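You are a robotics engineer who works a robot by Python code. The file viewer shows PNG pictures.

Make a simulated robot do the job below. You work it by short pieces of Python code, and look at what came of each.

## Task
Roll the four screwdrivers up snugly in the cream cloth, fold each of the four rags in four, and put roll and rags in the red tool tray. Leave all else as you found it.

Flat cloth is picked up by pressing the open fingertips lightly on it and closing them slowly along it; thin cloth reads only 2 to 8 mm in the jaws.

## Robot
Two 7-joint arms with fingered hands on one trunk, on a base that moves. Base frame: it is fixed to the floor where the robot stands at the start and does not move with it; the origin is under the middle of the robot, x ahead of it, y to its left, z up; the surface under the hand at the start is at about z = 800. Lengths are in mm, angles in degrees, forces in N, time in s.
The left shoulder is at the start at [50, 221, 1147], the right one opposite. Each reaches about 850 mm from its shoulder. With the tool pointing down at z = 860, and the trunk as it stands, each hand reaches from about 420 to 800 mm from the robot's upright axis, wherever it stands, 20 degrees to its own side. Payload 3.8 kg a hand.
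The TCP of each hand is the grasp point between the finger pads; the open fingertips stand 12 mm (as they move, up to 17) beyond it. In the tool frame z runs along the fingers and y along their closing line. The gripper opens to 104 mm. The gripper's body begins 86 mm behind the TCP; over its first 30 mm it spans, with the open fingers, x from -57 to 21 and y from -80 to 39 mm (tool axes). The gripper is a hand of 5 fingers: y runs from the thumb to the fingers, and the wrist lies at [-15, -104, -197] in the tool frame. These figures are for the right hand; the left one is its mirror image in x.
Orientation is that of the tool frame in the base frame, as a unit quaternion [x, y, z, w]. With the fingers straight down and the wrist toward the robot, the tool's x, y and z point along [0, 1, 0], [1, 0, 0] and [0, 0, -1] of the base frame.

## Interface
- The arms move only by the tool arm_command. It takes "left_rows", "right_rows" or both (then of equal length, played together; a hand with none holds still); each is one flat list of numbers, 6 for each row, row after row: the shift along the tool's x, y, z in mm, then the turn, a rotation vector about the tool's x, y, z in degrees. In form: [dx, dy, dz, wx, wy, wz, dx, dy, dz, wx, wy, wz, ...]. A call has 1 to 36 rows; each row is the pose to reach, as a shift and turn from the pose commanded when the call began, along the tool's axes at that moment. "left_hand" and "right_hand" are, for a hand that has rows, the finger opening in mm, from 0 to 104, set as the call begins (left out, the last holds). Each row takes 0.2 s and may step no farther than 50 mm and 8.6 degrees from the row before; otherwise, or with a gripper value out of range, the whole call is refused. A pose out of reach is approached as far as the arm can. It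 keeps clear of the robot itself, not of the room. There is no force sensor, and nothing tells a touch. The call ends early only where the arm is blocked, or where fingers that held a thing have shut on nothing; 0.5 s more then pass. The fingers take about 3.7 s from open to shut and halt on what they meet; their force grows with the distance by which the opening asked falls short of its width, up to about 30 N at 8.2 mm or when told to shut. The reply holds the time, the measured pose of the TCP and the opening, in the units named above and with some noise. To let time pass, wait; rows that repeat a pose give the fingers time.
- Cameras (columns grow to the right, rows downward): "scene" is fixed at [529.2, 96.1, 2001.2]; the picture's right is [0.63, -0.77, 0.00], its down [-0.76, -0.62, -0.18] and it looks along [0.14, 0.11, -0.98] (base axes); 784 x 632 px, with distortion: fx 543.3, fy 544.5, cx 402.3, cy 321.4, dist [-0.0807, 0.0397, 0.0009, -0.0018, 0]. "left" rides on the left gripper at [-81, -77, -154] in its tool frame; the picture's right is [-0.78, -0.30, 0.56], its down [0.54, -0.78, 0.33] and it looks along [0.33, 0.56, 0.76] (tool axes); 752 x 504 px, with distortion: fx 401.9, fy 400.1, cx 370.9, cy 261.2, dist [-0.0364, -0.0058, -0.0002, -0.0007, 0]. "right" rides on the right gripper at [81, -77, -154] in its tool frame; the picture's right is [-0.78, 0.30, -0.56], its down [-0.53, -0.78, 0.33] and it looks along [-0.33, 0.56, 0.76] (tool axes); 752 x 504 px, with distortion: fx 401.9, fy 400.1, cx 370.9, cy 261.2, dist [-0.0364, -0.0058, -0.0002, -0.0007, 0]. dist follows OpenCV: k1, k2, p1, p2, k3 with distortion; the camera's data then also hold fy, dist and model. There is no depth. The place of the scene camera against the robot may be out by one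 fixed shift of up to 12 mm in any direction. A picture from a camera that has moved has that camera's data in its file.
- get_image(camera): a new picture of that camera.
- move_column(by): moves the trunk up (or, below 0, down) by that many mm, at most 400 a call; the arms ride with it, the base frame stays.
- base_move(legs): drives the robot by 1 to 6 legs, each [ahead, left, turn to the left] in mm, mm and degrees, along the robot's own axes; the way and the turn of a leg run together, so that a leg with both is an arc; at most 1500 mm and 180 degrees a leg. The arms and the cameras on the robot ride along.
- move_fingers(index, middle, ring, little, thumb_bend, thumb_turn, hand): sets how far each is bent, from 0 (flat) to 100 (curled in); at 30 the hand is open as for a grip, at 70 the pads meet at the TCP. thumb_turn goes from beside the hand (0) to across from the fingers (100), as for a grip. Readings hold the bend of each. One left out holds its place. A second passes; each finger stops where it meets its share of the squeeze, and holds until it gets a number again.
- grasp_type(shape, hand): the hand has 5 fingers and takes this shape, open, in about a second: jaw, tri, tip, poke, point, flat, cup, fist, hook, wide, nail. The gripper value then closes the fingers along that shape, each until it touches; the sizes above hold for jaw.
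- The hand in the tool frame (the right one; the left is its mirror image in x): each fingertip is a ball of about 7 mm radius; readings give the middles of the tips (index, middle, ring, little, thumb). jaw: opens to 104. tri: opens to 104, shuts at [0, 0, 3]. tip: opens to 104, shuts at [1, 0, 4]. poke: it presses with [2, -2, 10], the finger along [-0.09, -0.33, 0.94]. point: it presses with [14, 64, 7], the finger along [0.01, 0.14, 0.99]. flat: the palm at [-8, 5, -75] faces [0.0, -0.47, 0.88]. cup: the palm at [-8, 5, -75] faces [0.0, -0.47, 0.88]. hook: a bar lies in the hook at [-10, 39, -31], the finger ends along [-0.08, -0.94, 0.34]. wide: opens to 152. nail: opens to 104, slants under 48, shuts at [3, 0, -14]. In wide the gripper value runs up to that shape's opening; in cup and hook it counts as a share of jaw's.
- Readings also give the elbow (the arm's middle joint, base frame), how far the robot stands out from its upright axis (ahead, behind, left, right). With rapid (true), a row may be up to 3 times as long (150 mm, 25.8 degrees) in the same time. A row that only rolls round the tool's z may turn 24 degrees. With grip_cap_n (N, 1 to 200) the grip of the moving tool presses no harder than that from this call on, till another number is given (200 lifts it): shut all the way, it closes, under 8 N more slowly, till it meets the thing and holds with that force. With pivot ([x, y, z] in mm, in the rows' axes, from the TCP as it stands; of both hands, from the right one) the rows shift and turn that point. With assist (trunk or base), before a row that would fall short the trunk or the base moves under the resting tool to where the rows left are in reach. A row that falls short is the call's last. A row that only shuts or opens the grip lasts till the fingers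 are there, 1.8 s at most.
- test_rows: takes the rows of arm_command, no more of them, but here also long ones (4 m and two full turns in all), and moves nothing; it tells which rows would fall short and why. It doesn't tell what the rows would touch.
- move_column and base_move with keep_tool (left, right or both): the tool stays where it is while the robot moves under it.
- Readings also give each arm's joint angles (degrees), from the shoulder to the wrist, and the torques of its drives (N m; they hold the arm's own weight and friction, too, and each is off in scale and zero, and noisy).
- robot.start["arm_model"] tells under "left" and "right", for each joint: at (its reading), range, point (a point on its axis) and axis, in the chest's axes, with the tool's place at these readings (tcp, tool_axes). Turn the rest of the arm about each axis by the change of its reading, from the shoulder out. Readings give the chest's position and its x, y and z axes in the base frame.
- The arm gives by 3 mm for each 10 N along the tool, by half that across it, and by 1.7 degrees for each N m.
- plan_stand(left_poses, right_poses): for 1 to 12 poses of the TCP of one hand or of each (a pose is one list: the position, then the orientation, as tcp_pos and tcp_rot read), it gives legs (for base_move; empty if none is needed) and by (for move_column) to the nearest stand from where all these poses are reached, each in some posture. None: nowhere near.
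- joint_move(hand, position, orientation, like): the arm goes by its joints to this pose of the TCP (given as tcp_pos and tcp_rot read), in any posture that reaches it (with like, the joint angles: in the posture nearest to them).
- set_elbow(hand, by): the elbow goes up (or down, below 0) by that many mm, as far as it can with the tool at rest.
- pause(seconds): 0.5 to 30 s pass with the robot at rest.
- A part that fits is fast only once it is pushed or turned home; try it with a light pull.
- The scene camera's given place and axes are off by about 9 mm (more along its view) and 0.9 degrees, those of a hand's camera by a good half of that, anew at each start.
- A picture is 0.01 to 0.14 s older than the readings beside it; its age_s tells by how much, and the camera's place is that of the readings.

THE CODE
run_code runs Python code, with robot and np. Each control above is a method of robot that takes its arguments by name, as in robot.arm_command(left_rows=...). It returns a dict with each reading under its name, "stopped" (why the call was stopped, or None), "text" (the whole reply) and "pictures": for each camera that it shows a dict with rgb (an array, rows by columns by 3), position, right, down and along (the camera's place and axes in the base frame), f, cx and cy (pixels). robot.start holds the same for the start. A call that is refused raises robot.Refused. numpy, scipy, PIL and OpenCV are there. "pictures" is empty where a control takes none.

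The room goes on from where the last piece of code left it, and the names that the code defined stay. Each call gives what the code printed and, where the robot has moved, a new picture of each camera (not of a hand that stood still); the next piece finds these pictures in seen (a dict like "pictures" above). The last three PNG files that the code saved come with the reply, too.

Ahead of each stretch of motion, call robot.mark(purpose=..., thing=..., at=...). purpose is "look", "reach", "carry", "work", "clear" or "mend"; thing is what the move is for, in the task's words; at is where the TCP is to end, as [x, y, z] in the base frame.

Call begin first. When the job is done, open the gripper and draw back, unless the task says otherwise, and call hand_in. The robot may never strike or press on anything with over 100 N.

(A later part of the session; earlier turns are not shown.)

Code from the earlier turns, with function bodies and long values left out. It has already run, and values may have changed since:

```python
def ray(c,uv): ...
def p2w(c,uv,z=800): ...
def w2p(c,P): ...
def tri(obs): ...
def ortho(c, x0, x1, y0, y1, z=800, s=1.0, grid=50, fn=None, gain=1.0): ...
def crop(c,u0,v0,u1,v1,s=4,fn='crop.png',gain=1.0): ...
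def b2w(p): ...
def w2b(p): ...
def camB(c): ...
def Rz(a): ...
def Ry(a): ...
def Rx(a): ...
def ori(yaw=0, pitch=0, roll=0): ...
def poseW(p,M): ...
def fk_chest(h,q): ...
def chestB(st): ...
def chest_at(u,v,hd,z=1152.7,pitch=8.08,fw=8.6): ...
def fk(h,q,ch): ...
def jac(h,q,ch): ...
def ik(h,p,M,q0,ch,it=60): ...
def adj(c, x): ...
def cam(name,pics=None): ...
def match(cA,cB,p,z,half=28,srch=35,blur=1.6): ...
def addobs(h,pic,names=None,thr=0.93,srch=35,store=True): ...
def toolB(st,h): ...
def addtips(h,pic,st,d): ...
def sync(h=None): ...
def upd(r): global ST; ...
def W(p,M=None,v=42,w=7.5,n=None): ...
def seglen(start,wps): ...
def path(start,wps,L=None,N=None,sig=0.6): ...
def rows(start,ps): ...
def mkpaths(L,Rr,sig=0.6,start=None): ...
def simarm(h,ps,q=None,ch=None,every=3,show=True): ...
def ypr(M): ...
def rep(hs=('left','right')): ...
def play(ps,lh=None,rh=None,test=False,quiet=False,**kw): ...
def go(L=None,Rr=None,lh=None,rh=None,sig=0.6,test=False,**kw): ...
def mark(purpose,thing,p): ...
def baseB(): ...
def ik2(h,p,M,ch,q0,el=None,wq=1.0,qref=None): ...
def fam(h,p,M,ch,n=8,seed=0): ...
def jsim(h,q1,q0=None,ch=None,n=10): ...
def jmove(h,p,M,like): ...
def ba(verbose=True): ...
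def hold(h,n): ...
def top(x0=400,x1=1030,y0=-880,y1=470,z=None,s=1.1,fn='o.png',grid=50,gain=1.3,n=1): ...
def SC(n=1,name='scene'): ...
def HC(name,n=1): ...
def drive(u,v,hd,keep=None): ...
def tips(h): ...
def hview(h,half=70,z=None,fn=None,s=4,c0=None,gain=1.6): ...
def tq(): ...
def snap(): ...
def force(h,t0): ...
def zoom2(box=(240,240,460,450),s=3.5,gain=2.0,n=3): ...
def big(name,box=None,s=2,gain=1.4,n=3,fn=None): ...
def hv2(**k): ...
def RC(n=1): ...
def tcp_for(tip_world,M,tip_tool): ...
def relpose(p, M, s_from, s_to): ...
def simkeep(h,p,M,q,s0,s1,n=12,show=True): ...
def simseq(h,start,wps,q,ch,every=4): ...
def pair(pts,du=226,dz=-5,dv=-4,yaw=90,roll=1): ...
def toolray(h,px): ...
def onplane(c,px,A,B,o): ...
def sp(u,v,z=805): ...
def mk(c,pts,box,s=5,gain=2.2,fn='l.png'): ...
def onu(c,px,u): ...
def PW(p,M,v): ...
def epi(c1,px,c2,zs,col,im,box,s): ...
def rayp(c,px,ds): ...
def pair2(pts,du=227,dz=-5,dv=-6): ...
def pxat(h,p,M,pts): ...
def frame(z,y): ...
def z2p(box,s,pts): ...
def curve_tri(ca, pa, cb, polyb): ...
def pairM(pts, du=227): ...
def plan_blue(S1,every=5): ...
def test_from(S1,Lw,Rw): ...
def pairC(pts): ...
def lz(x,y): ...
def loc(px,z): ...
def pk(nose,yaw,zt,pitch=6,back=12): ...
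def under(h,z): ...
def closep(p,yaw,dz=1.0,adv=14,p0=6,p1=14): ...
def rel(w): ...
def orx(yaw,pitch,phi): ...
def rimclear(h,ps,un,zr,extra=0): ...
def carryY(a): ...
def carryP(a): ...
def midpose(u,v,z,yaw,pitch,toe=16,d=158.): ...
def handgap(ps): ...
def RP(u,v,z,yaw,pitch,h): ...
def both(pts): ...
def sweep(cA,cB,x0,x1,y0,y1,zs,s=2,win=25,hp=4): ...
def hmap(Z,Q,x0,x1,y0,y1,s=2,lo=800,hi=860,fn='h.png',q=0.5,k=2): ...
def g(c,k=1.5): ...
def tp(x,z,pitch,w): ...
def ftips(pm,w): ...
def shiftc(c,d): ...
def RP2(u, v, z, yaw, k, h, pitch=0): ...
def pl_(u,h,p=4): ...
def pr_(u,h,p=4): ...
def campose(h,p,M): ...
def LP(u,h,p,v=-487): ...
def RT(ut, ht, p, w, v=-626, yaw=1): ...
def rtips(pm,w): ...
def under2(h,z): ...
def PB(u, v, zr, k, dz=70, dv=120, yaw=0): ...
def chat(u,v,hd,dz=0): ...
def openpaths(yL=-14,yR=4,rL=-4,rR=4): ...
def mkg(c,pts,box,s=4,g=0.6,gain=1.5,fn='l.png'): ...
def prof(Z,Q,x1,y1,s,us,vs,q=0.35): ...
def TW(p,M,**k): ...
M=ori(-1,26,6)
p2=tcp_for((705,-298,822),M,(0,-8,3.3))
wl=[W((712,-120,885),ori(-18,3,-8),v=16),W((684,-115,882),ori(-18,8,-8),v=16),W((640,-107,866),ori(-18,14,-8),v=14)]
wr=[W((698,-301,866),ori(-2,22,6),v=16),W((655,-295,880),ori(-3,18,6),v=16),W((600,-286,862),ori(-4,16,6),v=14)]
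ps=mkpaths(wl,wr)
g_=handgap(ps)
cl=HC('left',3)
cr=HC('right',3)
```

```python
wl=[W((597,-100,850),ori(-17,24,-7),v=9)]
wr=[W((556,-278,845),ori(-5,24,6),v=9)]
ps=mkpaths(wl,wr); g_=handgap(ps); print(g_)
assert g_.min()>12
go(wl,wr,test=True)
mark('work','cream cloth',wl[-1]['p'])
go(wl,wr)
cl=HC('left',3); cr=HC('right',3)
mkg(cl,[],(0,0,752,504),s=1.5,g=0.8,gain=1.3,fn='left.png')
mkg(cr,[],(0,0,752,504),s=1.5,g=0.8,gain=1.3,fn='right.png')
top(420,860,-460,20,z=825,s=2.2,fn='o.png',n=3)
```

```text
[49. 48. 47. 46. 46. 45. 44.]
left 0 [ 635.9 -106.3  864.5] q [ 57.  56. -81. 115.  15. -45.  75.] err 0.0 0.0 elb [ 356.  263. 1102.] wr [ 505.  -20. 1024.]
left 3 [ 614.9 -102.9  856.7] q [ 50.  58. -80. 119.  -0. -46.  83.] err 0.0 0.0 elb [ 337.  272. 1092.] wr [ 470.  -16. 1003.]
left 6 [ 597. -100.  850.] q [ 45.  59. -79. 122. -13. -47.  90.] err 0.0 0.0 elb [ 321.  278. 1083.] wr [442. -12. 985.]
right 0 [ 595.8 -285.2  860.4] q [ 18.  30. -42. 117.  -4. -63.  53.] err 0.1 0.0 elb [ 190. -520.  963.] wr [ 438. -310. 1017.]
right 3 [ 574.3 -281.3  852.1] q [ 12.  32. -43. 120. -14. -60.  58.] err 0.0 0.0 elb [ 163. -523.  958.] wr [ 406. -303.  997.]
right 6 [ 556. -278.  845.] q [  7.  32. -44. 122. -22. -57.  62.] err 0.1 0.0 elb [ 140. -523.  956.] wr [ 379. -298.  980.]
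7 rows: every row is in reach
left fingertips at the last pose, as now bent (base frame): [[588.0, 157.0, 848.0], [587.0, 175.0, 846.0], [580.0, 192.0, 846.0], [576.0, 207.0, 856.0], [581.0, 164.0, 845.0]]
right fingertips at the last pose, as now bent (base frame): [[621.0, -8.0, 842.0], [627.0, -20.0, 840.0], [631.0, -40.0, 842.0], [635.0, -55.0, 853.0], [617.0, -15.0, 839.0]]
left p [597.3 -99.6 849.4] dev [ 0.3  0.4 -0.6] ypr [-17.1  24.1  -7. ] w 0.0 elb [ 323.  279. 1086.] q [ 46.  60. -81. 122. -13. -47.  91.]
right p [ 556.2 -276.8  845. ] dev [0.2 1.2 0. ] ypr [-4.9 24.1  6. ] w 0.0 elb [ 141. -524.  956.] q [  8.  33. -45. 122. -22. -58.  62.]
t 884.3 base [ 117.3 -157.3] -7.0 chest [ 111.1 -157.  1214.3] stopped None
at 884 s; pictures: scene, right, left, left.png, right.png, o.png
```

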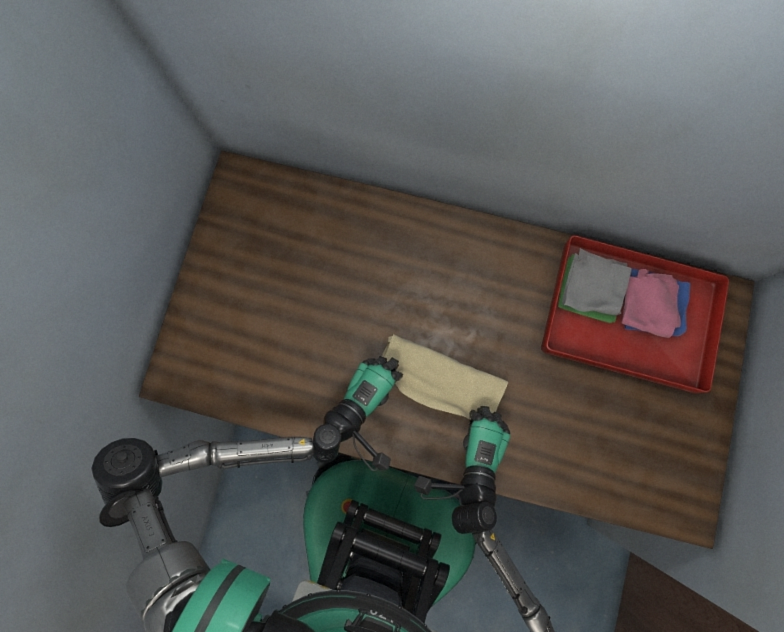

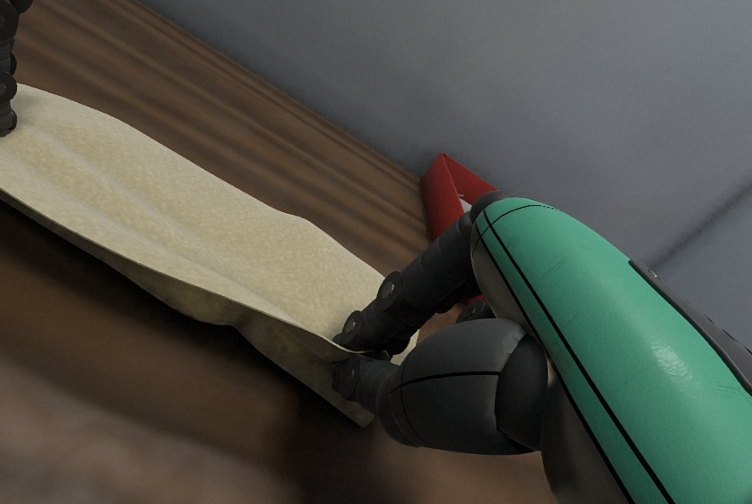

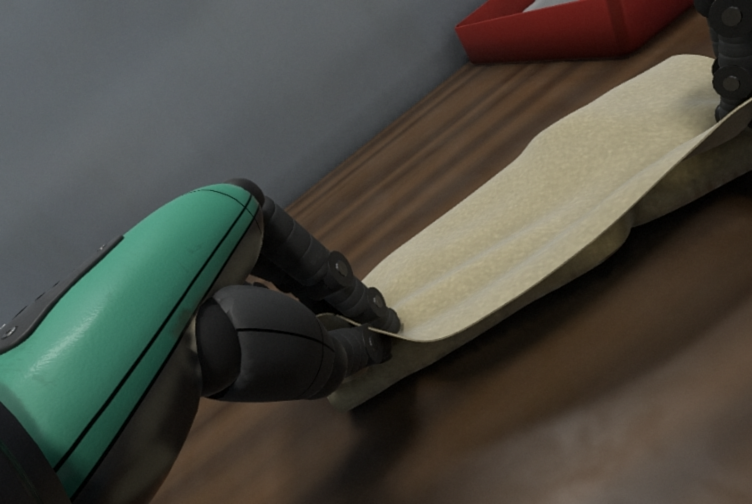

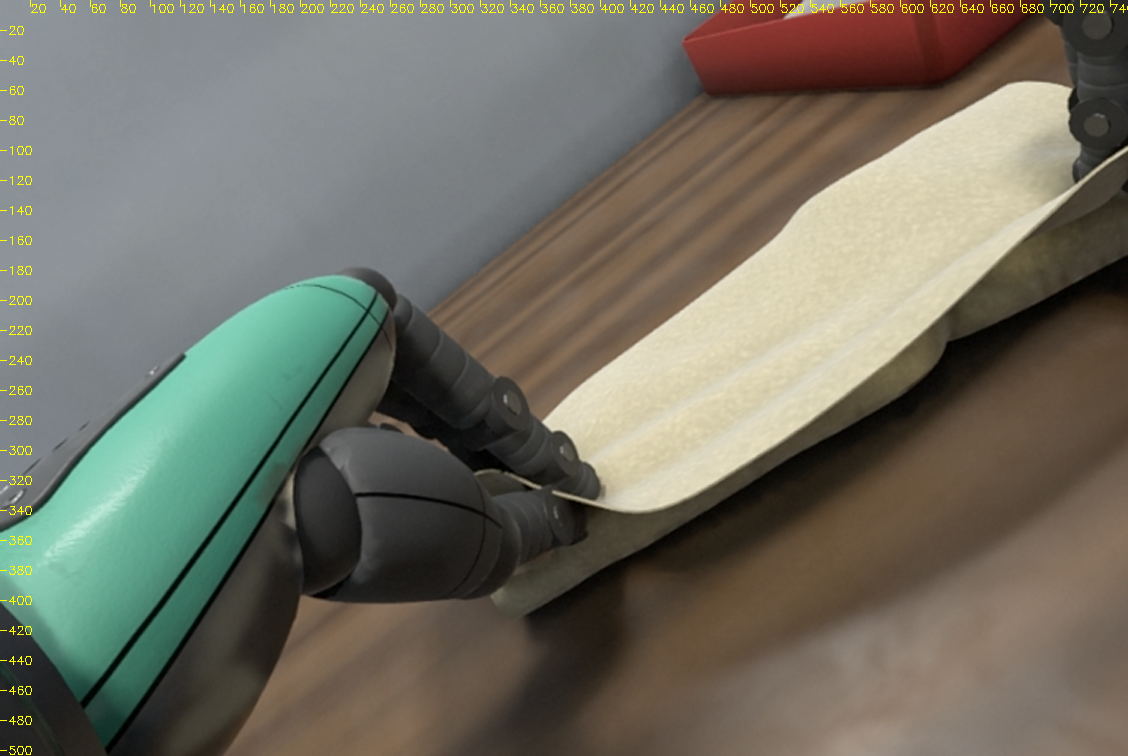

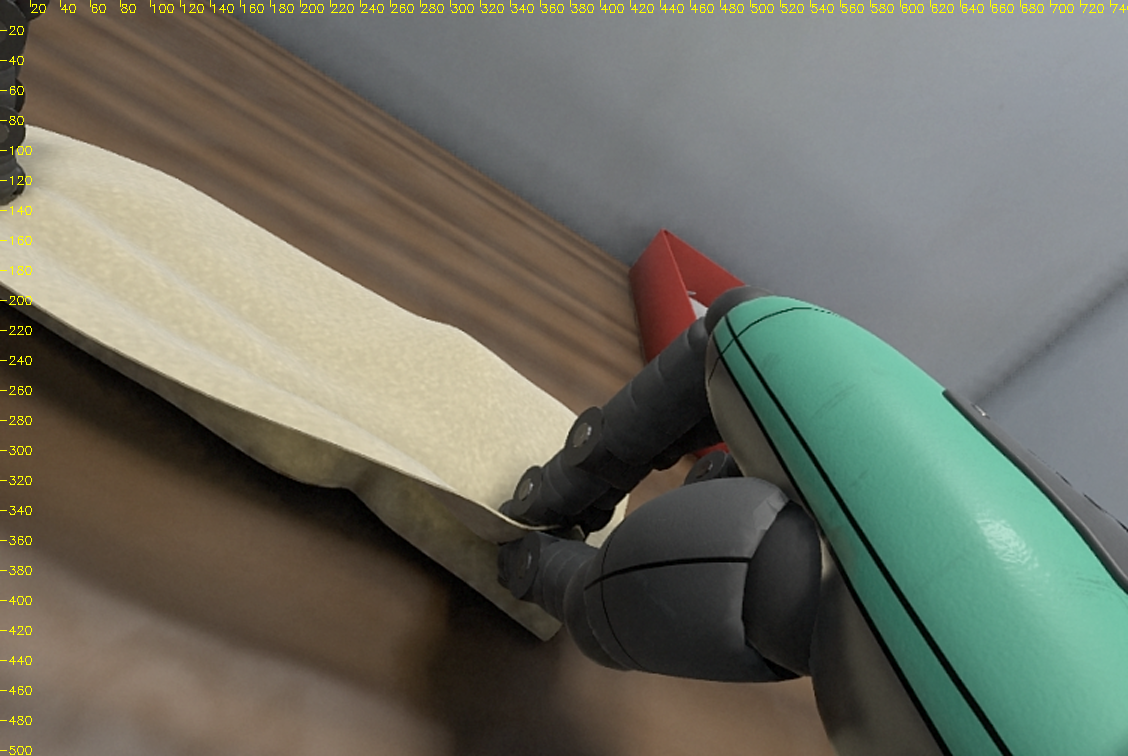

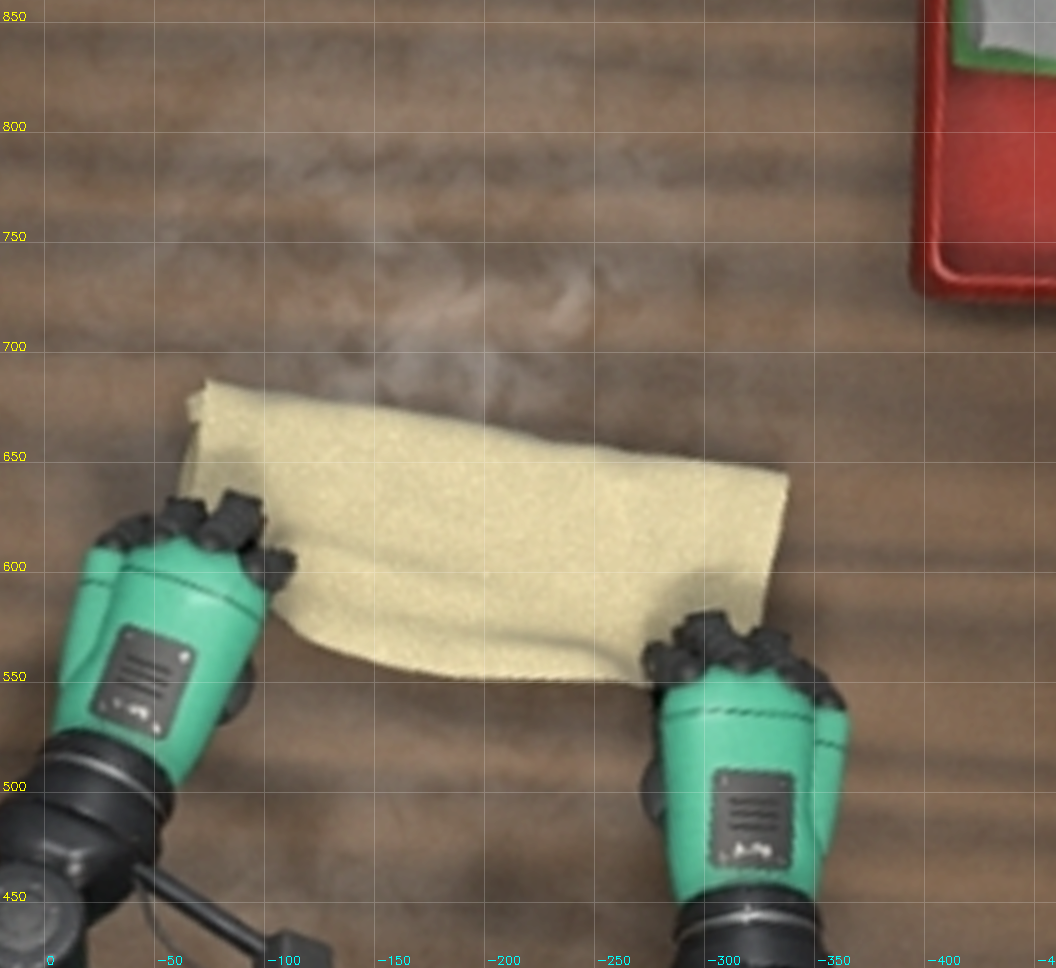

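```python
NL=np.array([(352,409),(390,384),(420,368),(500,319),(600,264),(631,228),(700,195),(750,171)],float)
NR=np.array([(5,203),(100,261),(180,312),(232,324),(280,368),(330,403),(364,427)],float)
for z in (806,815): print(z,p2w(cl,NL,z).round().tolist())
for z in (802,811): print(z,p2w(cr,NR,z).round().tolist())
print(cl['position'],cr['position'])
mkg(cl,[],(300,260,540,440),s=4.5,g=0.55,gain=1.6,fn='left.png')
mkg(cr,[],(140,260,420,460),s=4,g=0.55,gain=1.7,fn='right.png')
```

```text
806 [[613.0, -62.0, 806.0], [609.0, -87.0, 806.0], [604.0, -106.0, 806.0], [595.0, -154.0, 806.0], [582.0, -207.0, 806.0], [586.0, -233.0, 806.0], [574.0, -265.0, 806.0], [565.0, -287.0, 806.0]]
815 [[604.0, -65.0, 815.0], [600.0, -89.0, 815.0], [596.0, -106.0, 815.0], [587.0, -152.0, 815.0], [574.0, -202.0, 815.0], [579.0, -227.0, 815.0], [567.0, -257.0, 815.0], [559.0, -278.0, 815.0]]
802 [[595.0, -112.0, 802.0], [587.0, -160.0, 802.0], [577.0, -202.0, 802.0], [583.0, -227.0, 802.0], [569.0, -257.0, 802.0], [560.0, -287.0, 802.0], [554.0, -308.0, 802.0]]
811 [[586.0, -117.0, 811.0], [578.0, -162.0, 811.0], [570.0, -202.0, 811.0], [575.0, -226.0, 811.0], [562.0, -254.0, 811.0], [553.0, -283.0, 811.0], [547.0, -302.0, 811.0]]
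[ 451.8 -117.4  965.7] [ 436.7 -205.2  961.9]
at 884 s; pictures: left.png, right.png
```

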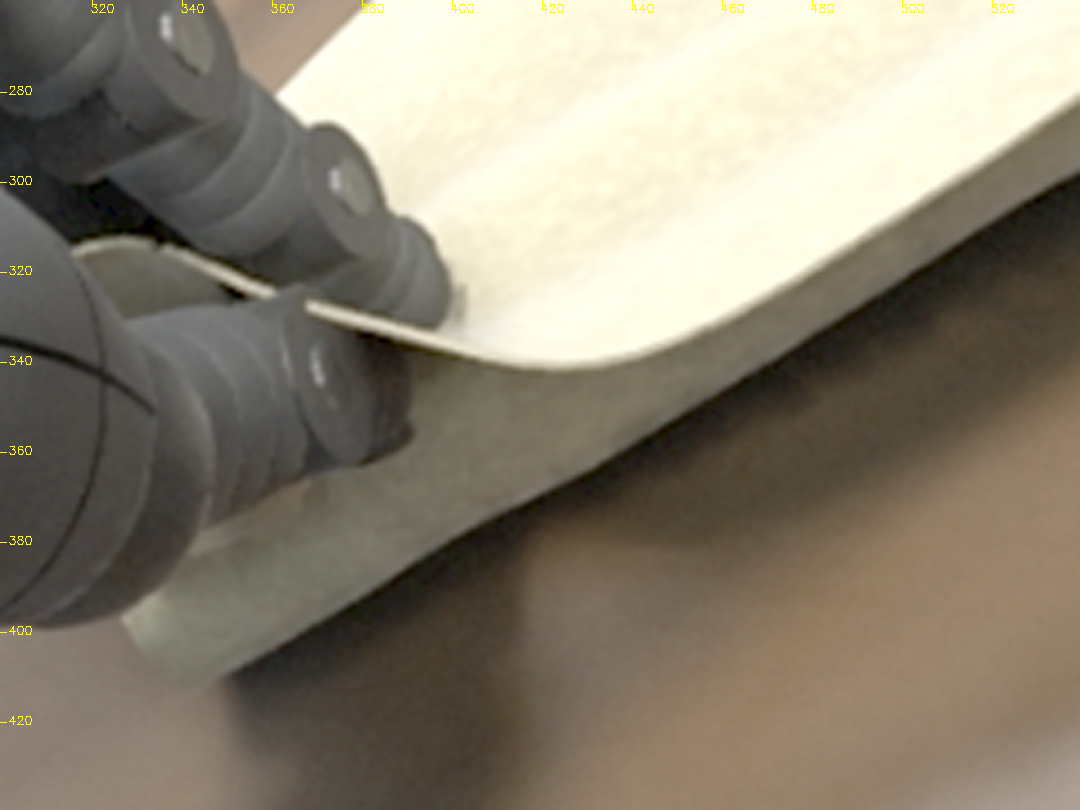

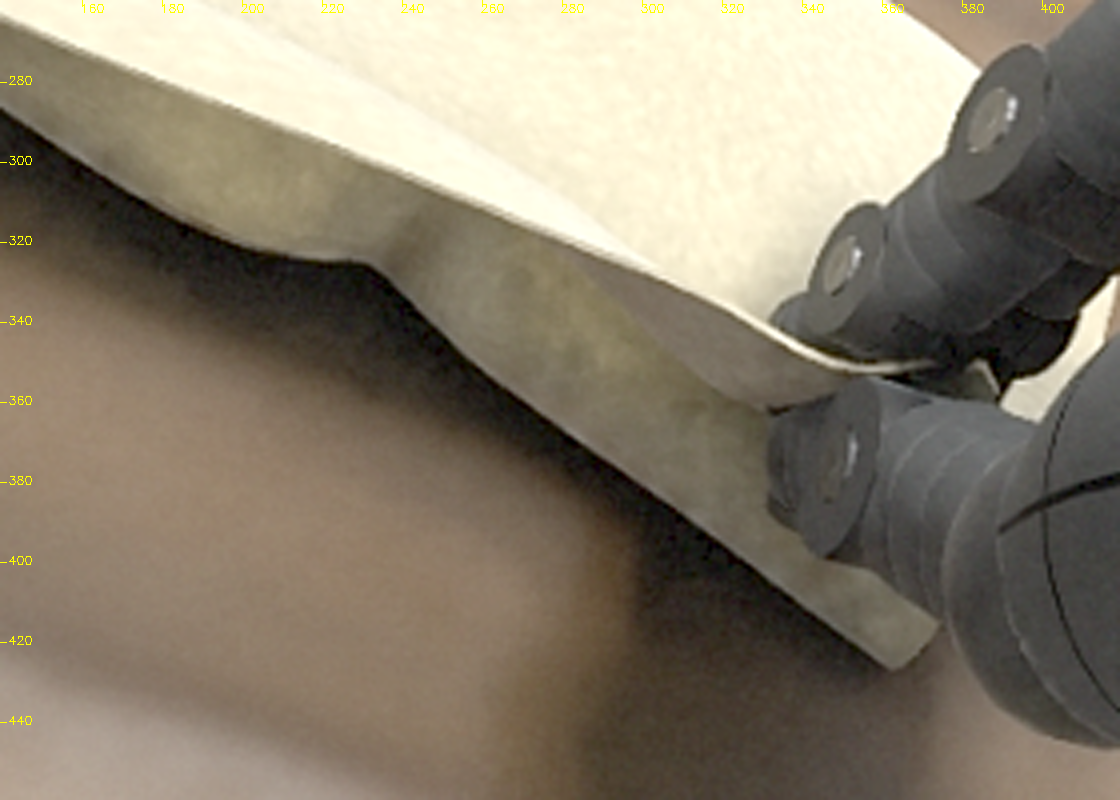

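```python
wl=[W((588,-98,841),ori(-16,28,-6),v=7),W((585,-98,819),ori(-15,32,-5),v=7)]
wr=[W((548,-276,836),ori(-6,28,5),v=7),W((546,-276,814),ori(-7,32,4),v=7)]
ps=mkpaths(wl,wr); g_=handgap(ps); print(g_)
assert g_.min()>12
go(wl,wr,test=True)
mark('work','cream cloth',wl[-1]['p'])
go(wl,wr)
print(tips('left').round(),tips('right').round())
cl=HC('left',3); cr=HC('right',3)
mkg(cl,[],(0,0,752,504),s=1.5,g=0.8,gain=1.3,fn='left.png')
mkg(cr,[],(0,0,752,504),s=1.5,g=0.8,gain=1.3,fn='right.png')
top(420,860,-460,20,z=825,s=2.2,fn='o.png',n=3)
```

```text
[42. 37. 33. 30. 27. 25. 23.]
left 0 [594.7 -99.5 847.7] q [ 45.  60. -81. 122. -16. -48.  92.] err 0.0 0.0 elb [ 321.  279. 1082.] wr [436. -12. 979.]
left 3 [587.  -98.  833.5] q [ 40.  58. -81. 121. -28. -50.  98.] err 0.0 0.0 elb [ 312.  275. 1068.] wr [417. -15. 952.]
left 6 [585. -98. 819.] q [ 37.  56. -81. 118. -36. -52. 103.] err 0.1 0.0 elb [ 308.  270. 1056.] wr [408. -17. 929.]
right 0 [ 553.9 -277.5  842.7] q [  7.  32. -45. 122. -25. -57.  64.] err 0.2 0.0 elb [ 137. -523.  955.] wr [ 374. -296.  975.]
right 3 [ 547.3 -276.   828.5] q [  3.  31. -46. 119. -37. -54.  70.] err 0.0 0.0 elb [ 120. -514.  949.] wr [ 358. -286.  948.]
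right 6 [ 546. -276.  814.] q [  1.  30. -47. 116. -45. -52.  75.] err 0.1 0.0 elb [ 112. -506.  946.] wr [ 352. -281.  925.]
7 rows: every row is in reach
left fingertips at the last pose, as now bent (base frame): [[577.0, 154.0, 817.0], [575.0, 172.0, 816.0], [567.0, 188.0, 816.0], [561.0, 203.0, 827.0], [570.0, 161.0, 814.0]]
right fingertips at the last pose, as now bent (base frame): [[612.0, -10.0, 811.0], [617.0, -23.0, 811.0], [620.0, -43.0, 812.0], [622.0, -58.0, 823.0], [608.0, -17.0, 807.0]]
left p [585.1 -97.8 819. ] dev [0.1 0.2 0. ] ypr [-15.1  31.9  -4.9] w 0.0 elb [ 307.  270. 1055.] q [ 36.  56. -81. 118. -36. -52. 102.]
right p [ 546.  -274.8  814.1] dev [-0.   1.2  0.1] ypr [-7.1 31.8  4.3] w 0.0 elb [ 111. -504.  945.] q [  1.  29. -46. 116. -45. -52.  74.]
t 886.1 base [ 117.2 -157.2] -7.0 chest [ 110.8 -156.8 1214.4] stopped None
[[ 587. -106.  817.]
 [ 593.  -89.  817.]
 [ 592.  -71.  817.]
 [ 594.  -56.  827.]
 [ 584.  -97.  815.]] [[ 549. -268.  812.]
 [ 547. -283.  810.]
 [ 543. -303.  812.]
 [ 538. -318.  822.]
 [ 544. -275.  808.]]
at 886 s; pictures: scene, right, left, left.png, right.png, o.png
```

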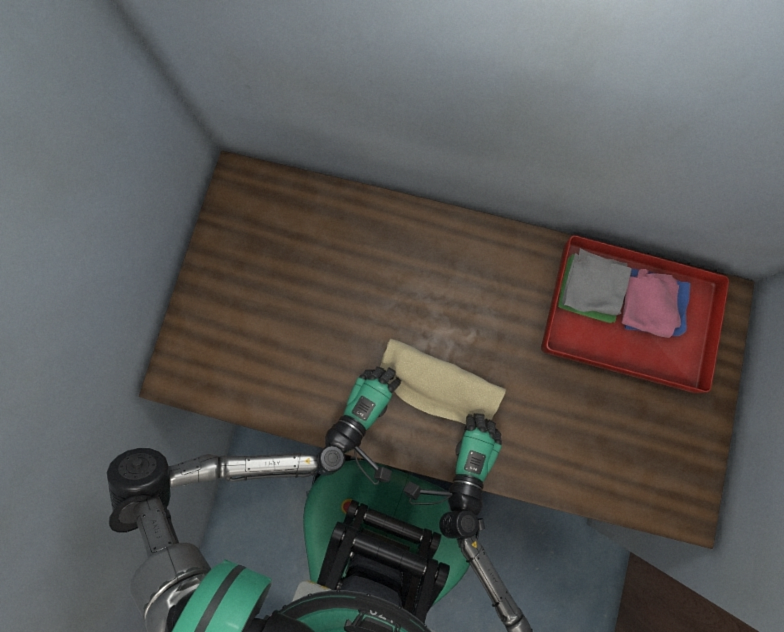

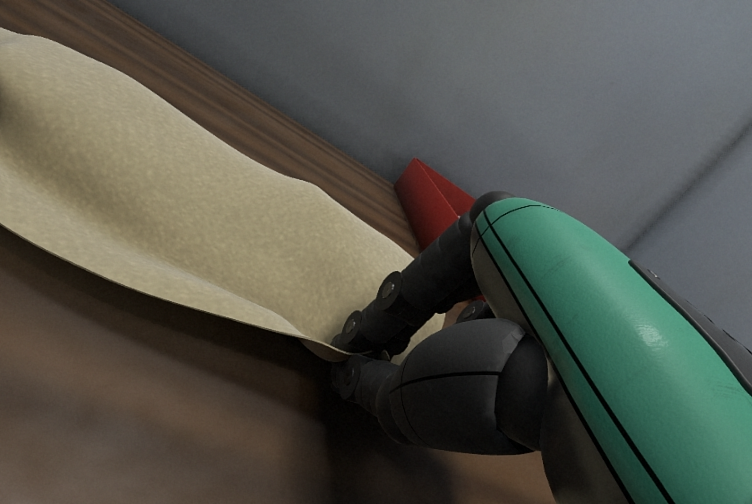

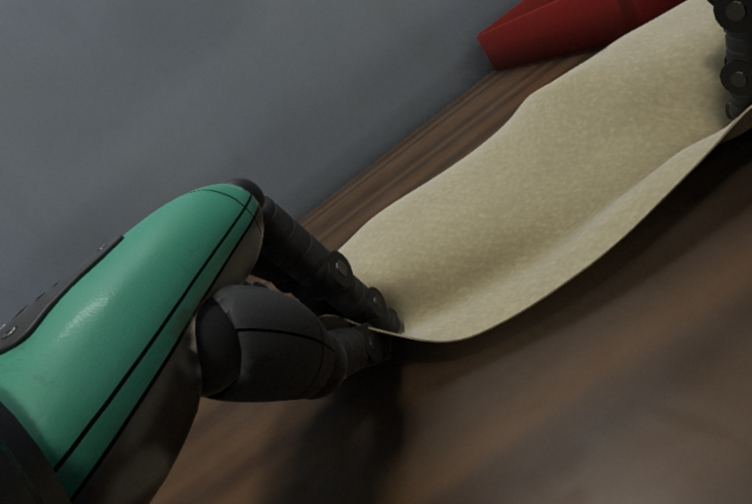

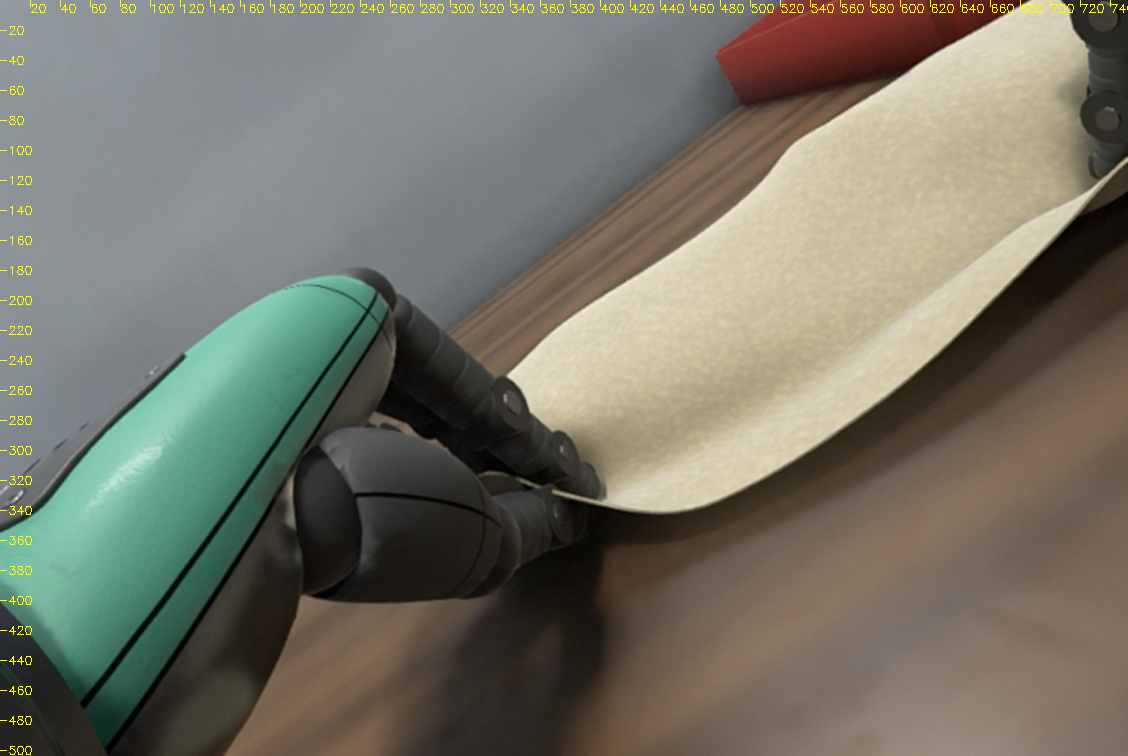

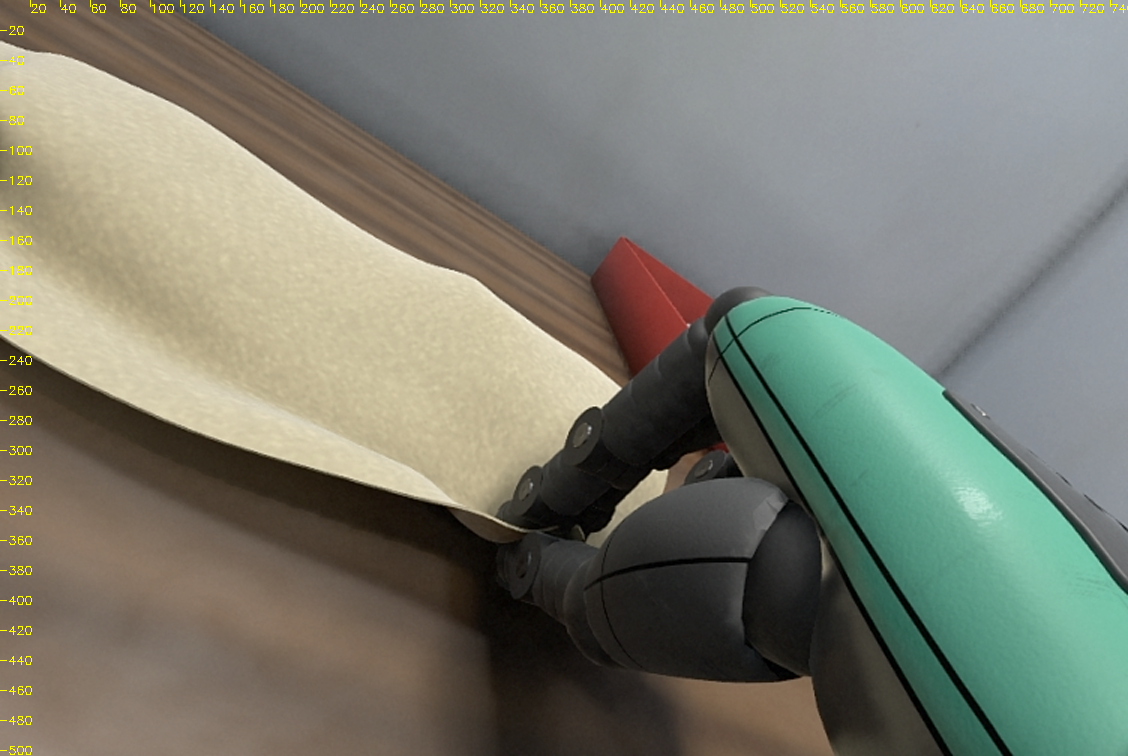

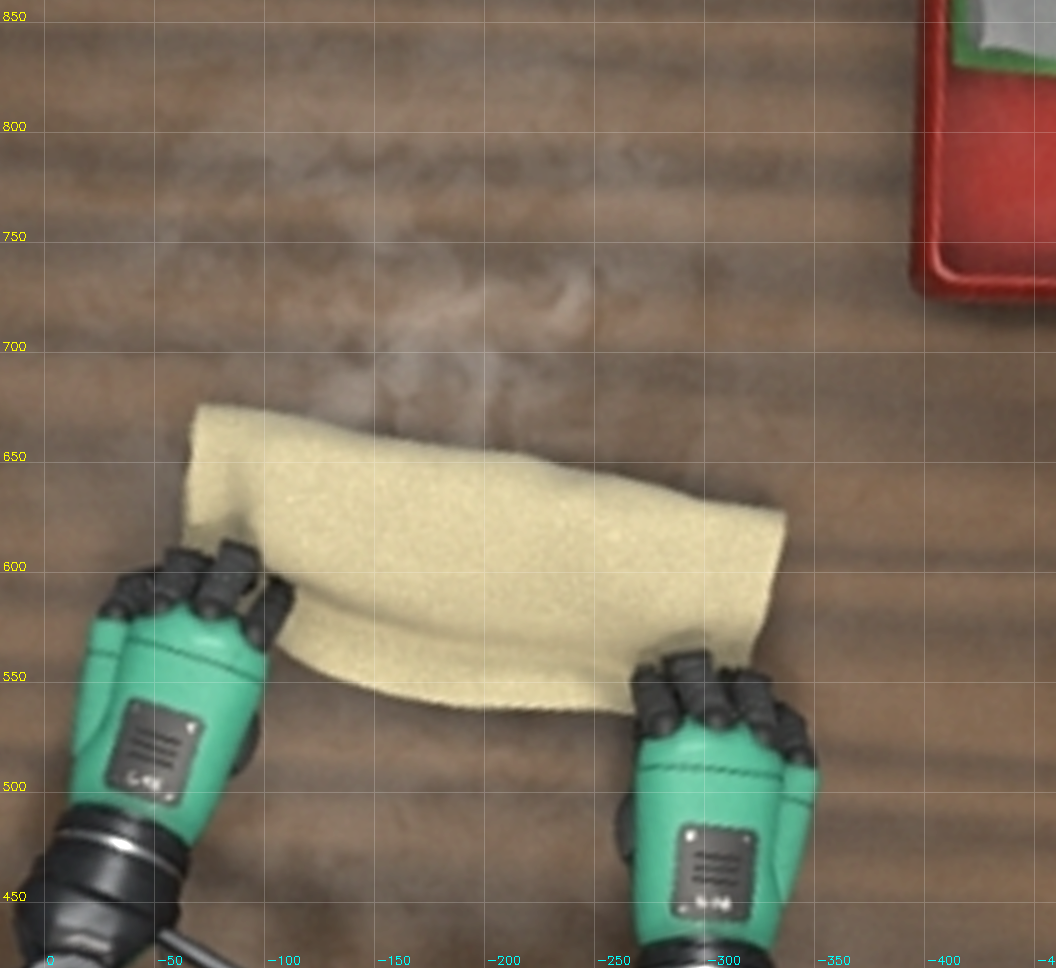

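```python
def thw(p,M,w,**k): return W(tcp_for(p,M,(0,-w/2-7.5,3.3)),M,**k)
Ml=ori(-15,32,-5); Mr=ori(-7,32,4)
wl=[thw((532,-88,815),Ml,58,n=10),thw((534,-100,838),ori(-17,22,-9),84,n=4)]
wr=[thw((493,-269,810),Mr,58,n=10),thw((500,-256,833),ori(-4,22,9),84,n=4)]
ps=mkpaths(wl,wr,0.3); g_=handgap(ps); print(g_)
print(wl[0]['p'],wl[1]['p'],wr[0]['p'],wr[1]['p'])
go(wl,wr,test=True,sig=0.3)
```

```text
[23. 23. 23. 23. 23. 22. 22. 22. 22. 22. 24. 26. 28. 29.]
[560.3 -95.3 837.1] [ 576.9 -112.6  859.6] [ 522.  -272.8  832.1] [ 544.5 -259.6  854.6]
left 0 [582.5 -97.7 820.8] q [ 36.  56. -81. 118. -36. -52. 102.] err 0.0 0.0 elb [ 305.  271. 1056.] wr [405. -17. 931.]
left 3 [575.1 -96.9 826.3] q [ 36.  57. -81. 120. -36. -53. 102.] err 0.0 0.0 elb [ 303.  274. 1059.] wr [398. -16. 936.]
left 6 [567.7 -96.1 831.7] q [ 35.  58. -81. 122. -36. -54. 101.] err 0.0 0.0 elb [ 300.  278. 1061.] wr [391. -15. 942.]
left 9 [561.1 -95.8 837.6] q [ 35.  59. -81. 124. -35. -55. 101.] err 0.0 0.0 elb [ 298.  281. 1065.] wr [385. -15. 949.]
left 12 [ 572.7 -108.2  854. ] q [ 42.  60. -80. 126. -16. -50.  92.] err 0.0 0.0 elb [ 315.  281. 1080.] wr [417. -18. 987.]
left 13 [ 576.9 -112.6  859.6] q [ 45.  60. -79. 125.  -9. -49.  89.] err 0.0 0.0 elb [ 321.  280. 1085.] wr [429. -20. 999.]
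right 0 [ 543.6 -275.7  815.8] q [  0.  29. -46. 117. -45. -52.  74.] err 0.0 0.0 elb [ 109. -505.  946.] wr [ 349. -281.  927.]
right 3 [ 536.4 -274.7  821.3] q [ -1.  30. -46. 118. -45. -53.  74.] err 0.0 0.0 elb [ 105. -507.  947.] wr [ 342. -280.  932.]
right 6 [ 529.2 -273.8  826.7] q [ -2.  31. -47. 120. -46. -54.  73.] err 0.0 0.0 elb [ 100. -510.  949.] wr [ 335. -279.  937.]
right 9 [ 522.9 -272.4  832.6] q [ -2.  31. -47. 122. -45. -55.  73.] err 0.0 0.0 elb [  97. -512.  950.] wr [ 329. -278.  944.]
right 12 [ 538.9 -262.9  849. ] q [  4.  32. -45. 124. -25. -57.  63.] err 0.0 0.0 elb [ 127. -520.  953.] wr [ 361. -289.  982.]
right 13 [ 544.5 -259.6  854.6] q [  7.  32. -44. 124. -18. -58.  60.] err 0.0 0.0 elb [ 139. -522.  955.] wr [ 373. -293.  994.]
14 rows: every row is in reach
left fingertips at the last pose, as now bent (base frame): [[575.0, 137.0, 858.0], [575.0, 155.0, 855.0], [567.0, 172.0, 855.0], [564.0, 187.0, 865.0], [568.0, 144.0, 855.0]]
right fingertips at the last pose, as now bent (base frame): [[602.0, 4.0, 852.0], [607.0, -9.0, 850.0], [614.0, -28.0, 850.0], [618.0, -43.0, 860.0], [599.0, -3.0, 849.0]]
at 886 s; pictures: scene
```

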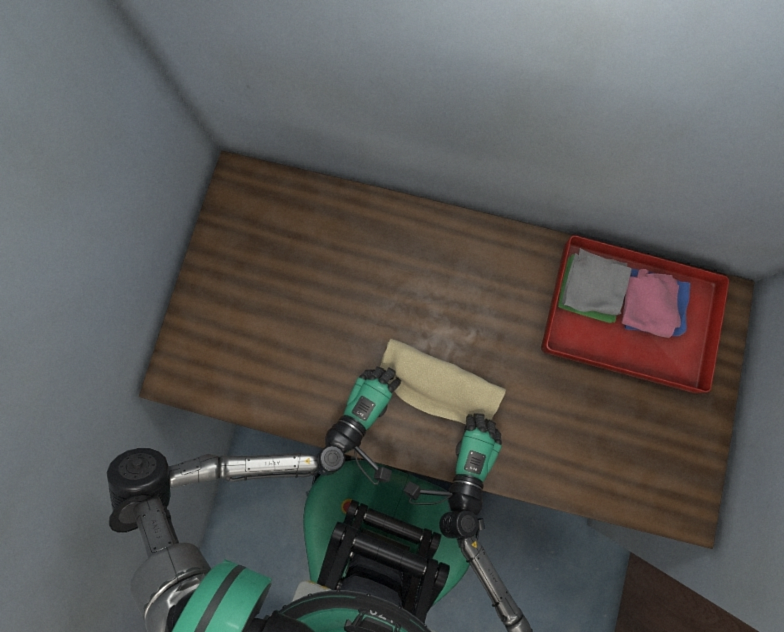

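```python
wl=[thw((532,-88,816),Ml,58,n=9)]
wr=[thw((493,-269,811),Mr,58,n=9)]
mark('clear','cream cloth',wl[-1]['p'])
go(wl,wr,lh=58,rh=58,sig=0.3)
print(tips('left').round(),tips('right').round())
cl=HC('left',3); cr=HC('right',3)
mkg(cl,[],(0,0,752,504),s=1.5,g=0.8,gain=1.3,fn='left.png')
mkg(cr,[],(0,0,752,504),s=1.5,g=0.8,gain=1.3,fn='right.png')
top(420,860,-460,20,z=825,s=2.2,fn='o.png',n=3)
```

```text
left p [560.7 -94.5 836.8] dev [ 0.4  0.7 -1.3] ypr [-15.   31.9  -5. ] w 59.5 elb [ 297.  281. 1065.] q [ 34.  60. -81. 124. -36. -55. 101.]
right p [ 521.8 -271.9  833.3] dev [-0.2  0.8  0.2] ypr [-6.9 32.1  3.9] w 59.8 elb [  97. -512.  951.] q [ -2.  31. -47. 122. -46. -55.  73.]
t 888.4 base [ 117.2 -157.3] -7.0 chest [ 110.7 -156.9 1215. ] stopped None
[[ 591. -109.  853.]
 [ 595.  -93.  852.]
 [ 600.  -76.  854.]
 [ 599.  -60.  864.]
 [ 531.  -87.  815.]] [[ 556. -269.  850.]
 [ 553. -287.  849.]
 [ 550. -304.  851.]
 [ 544. -318.  861.]
 [ 490. -268.  810.]]
at 888 s; pictures: scene, right, left, left.png, right.png, o.png
```

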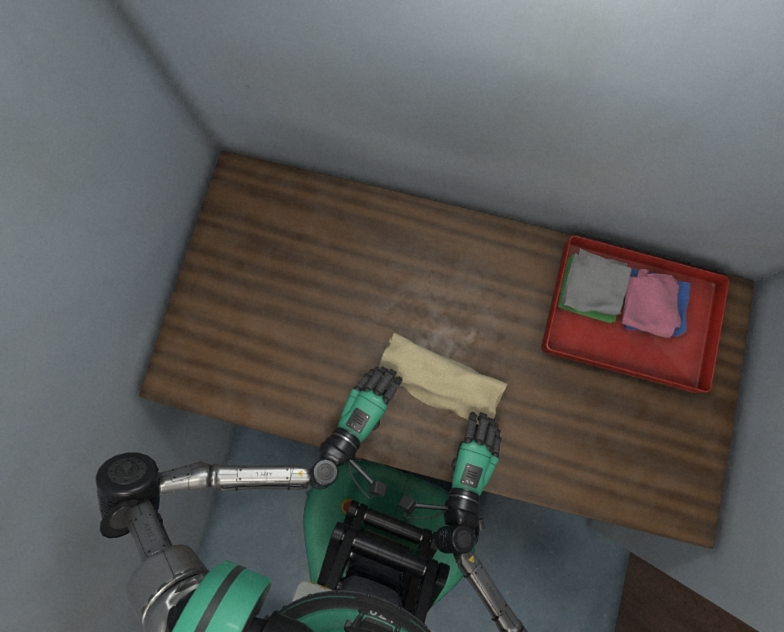

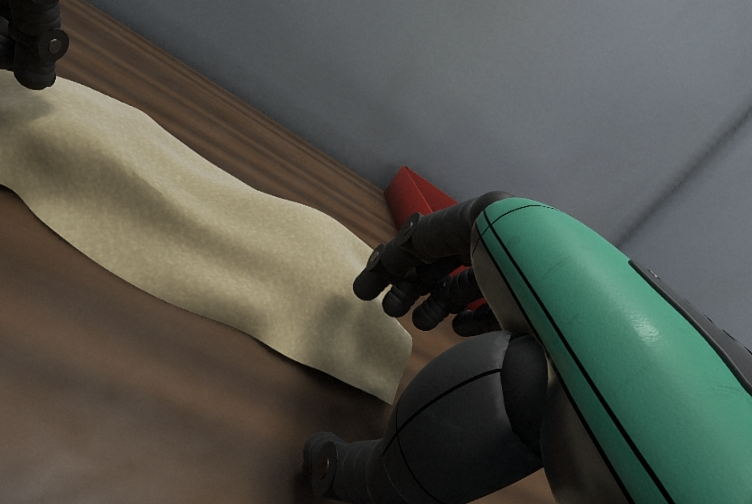

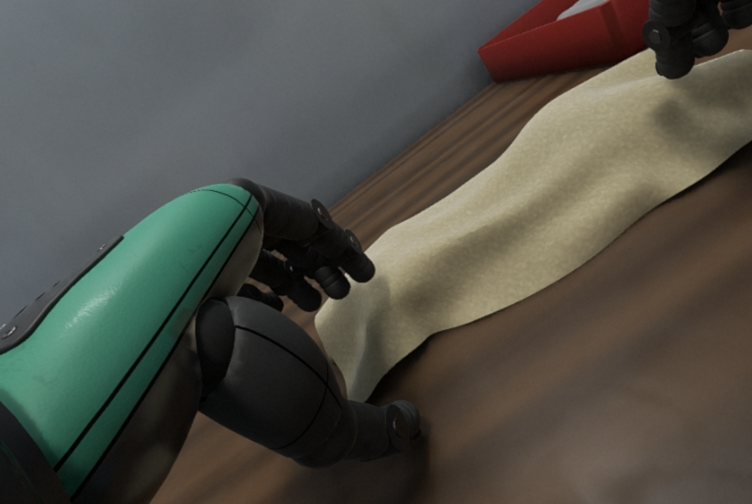

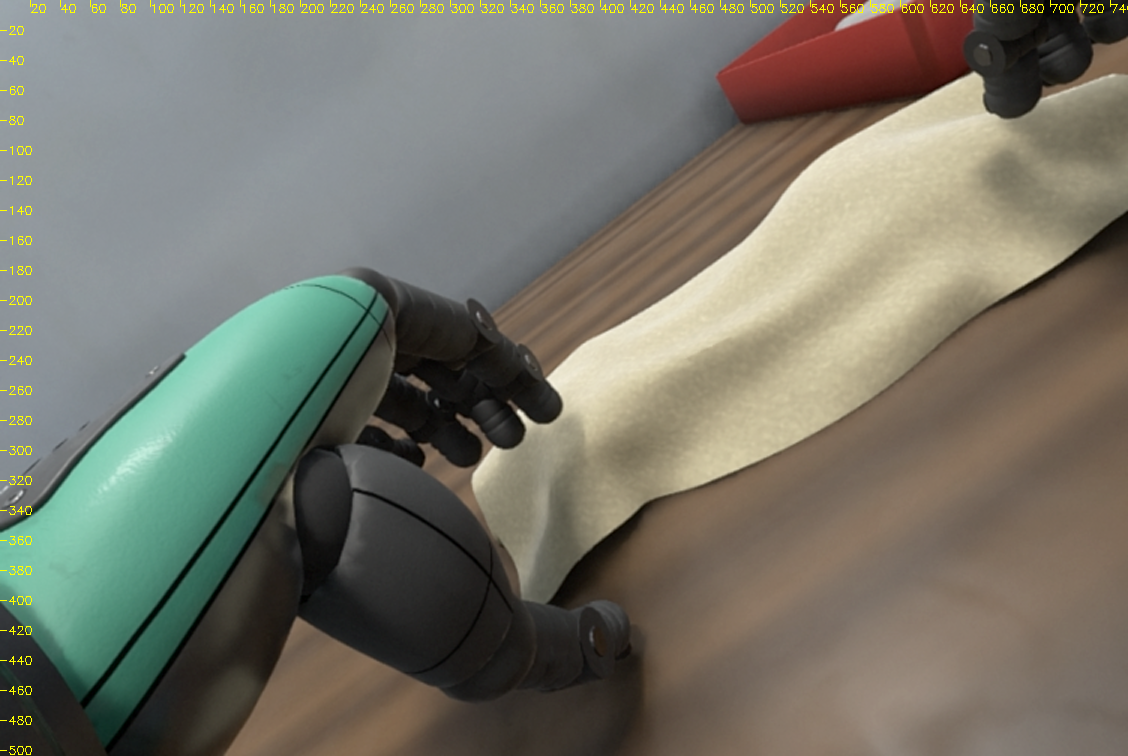

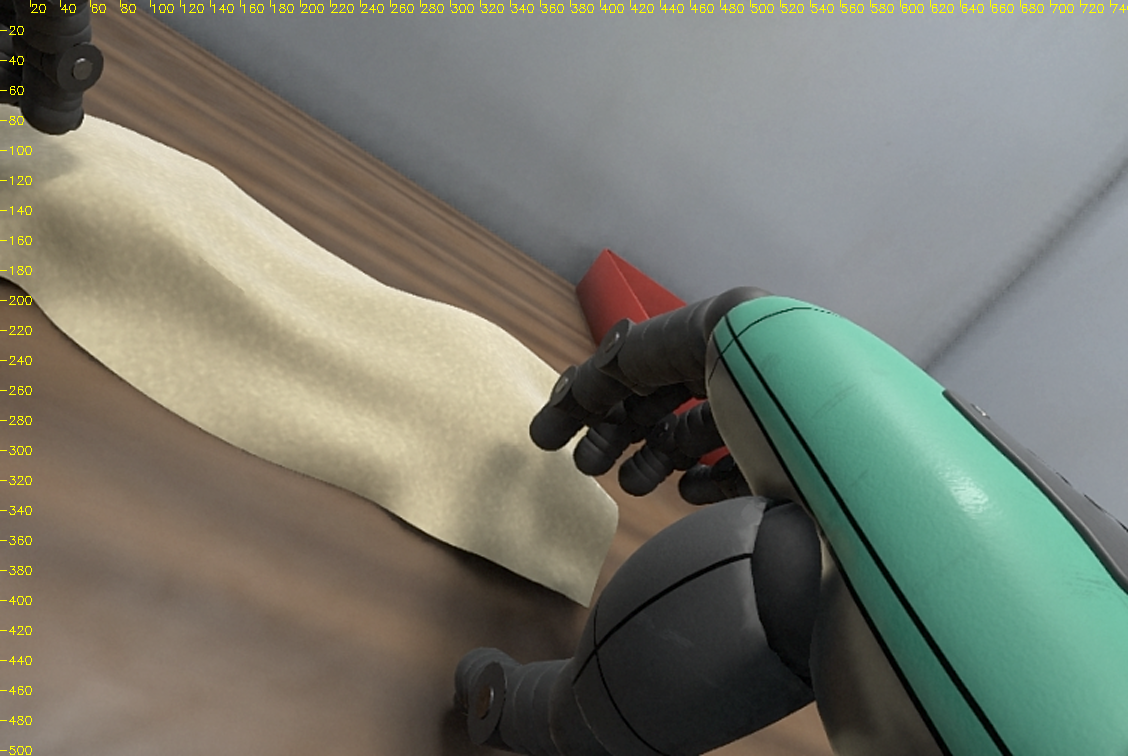

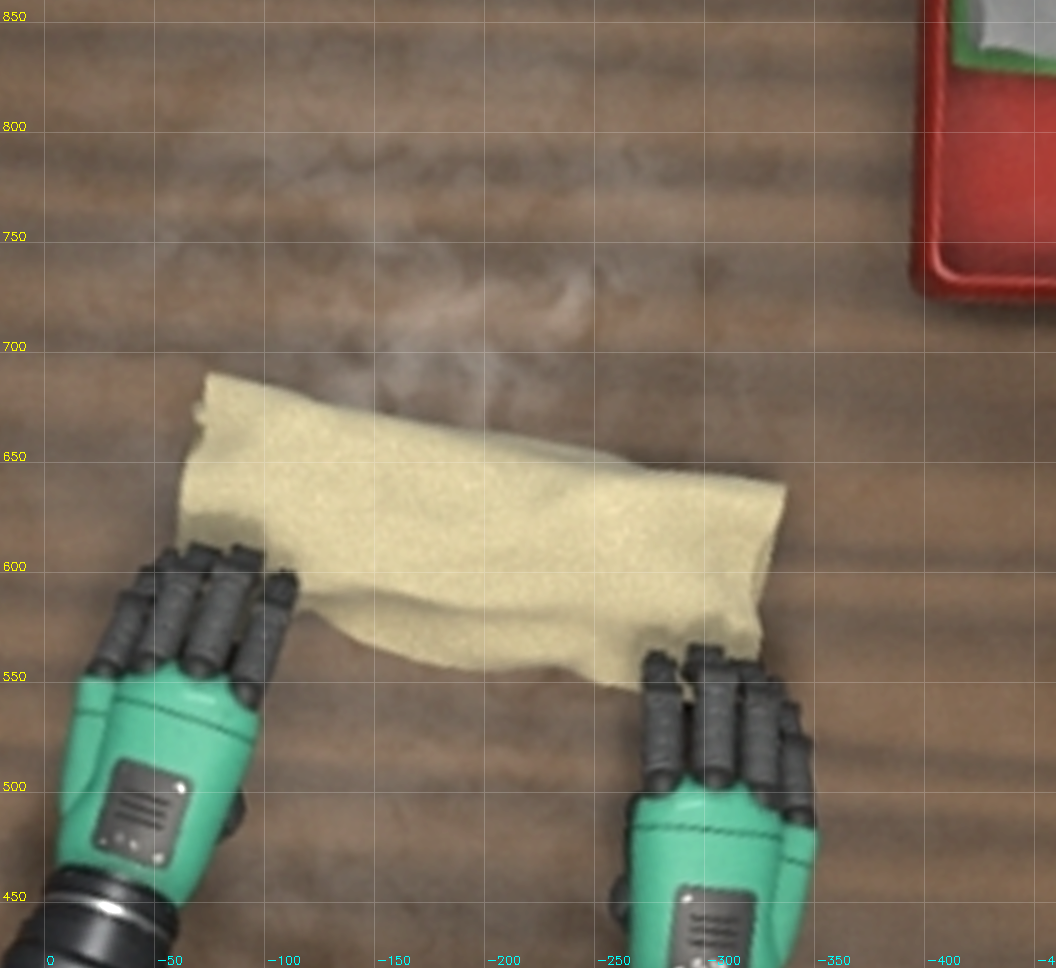

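```python
print(w2b(robot.start['chest position']))
top(660,1020,-800,-340,z=815,s=2.4,fn='o.png',n=3)
```

```text
[   9.9   -4.6 1152.7]
at 888 s; pictures: o.png
```

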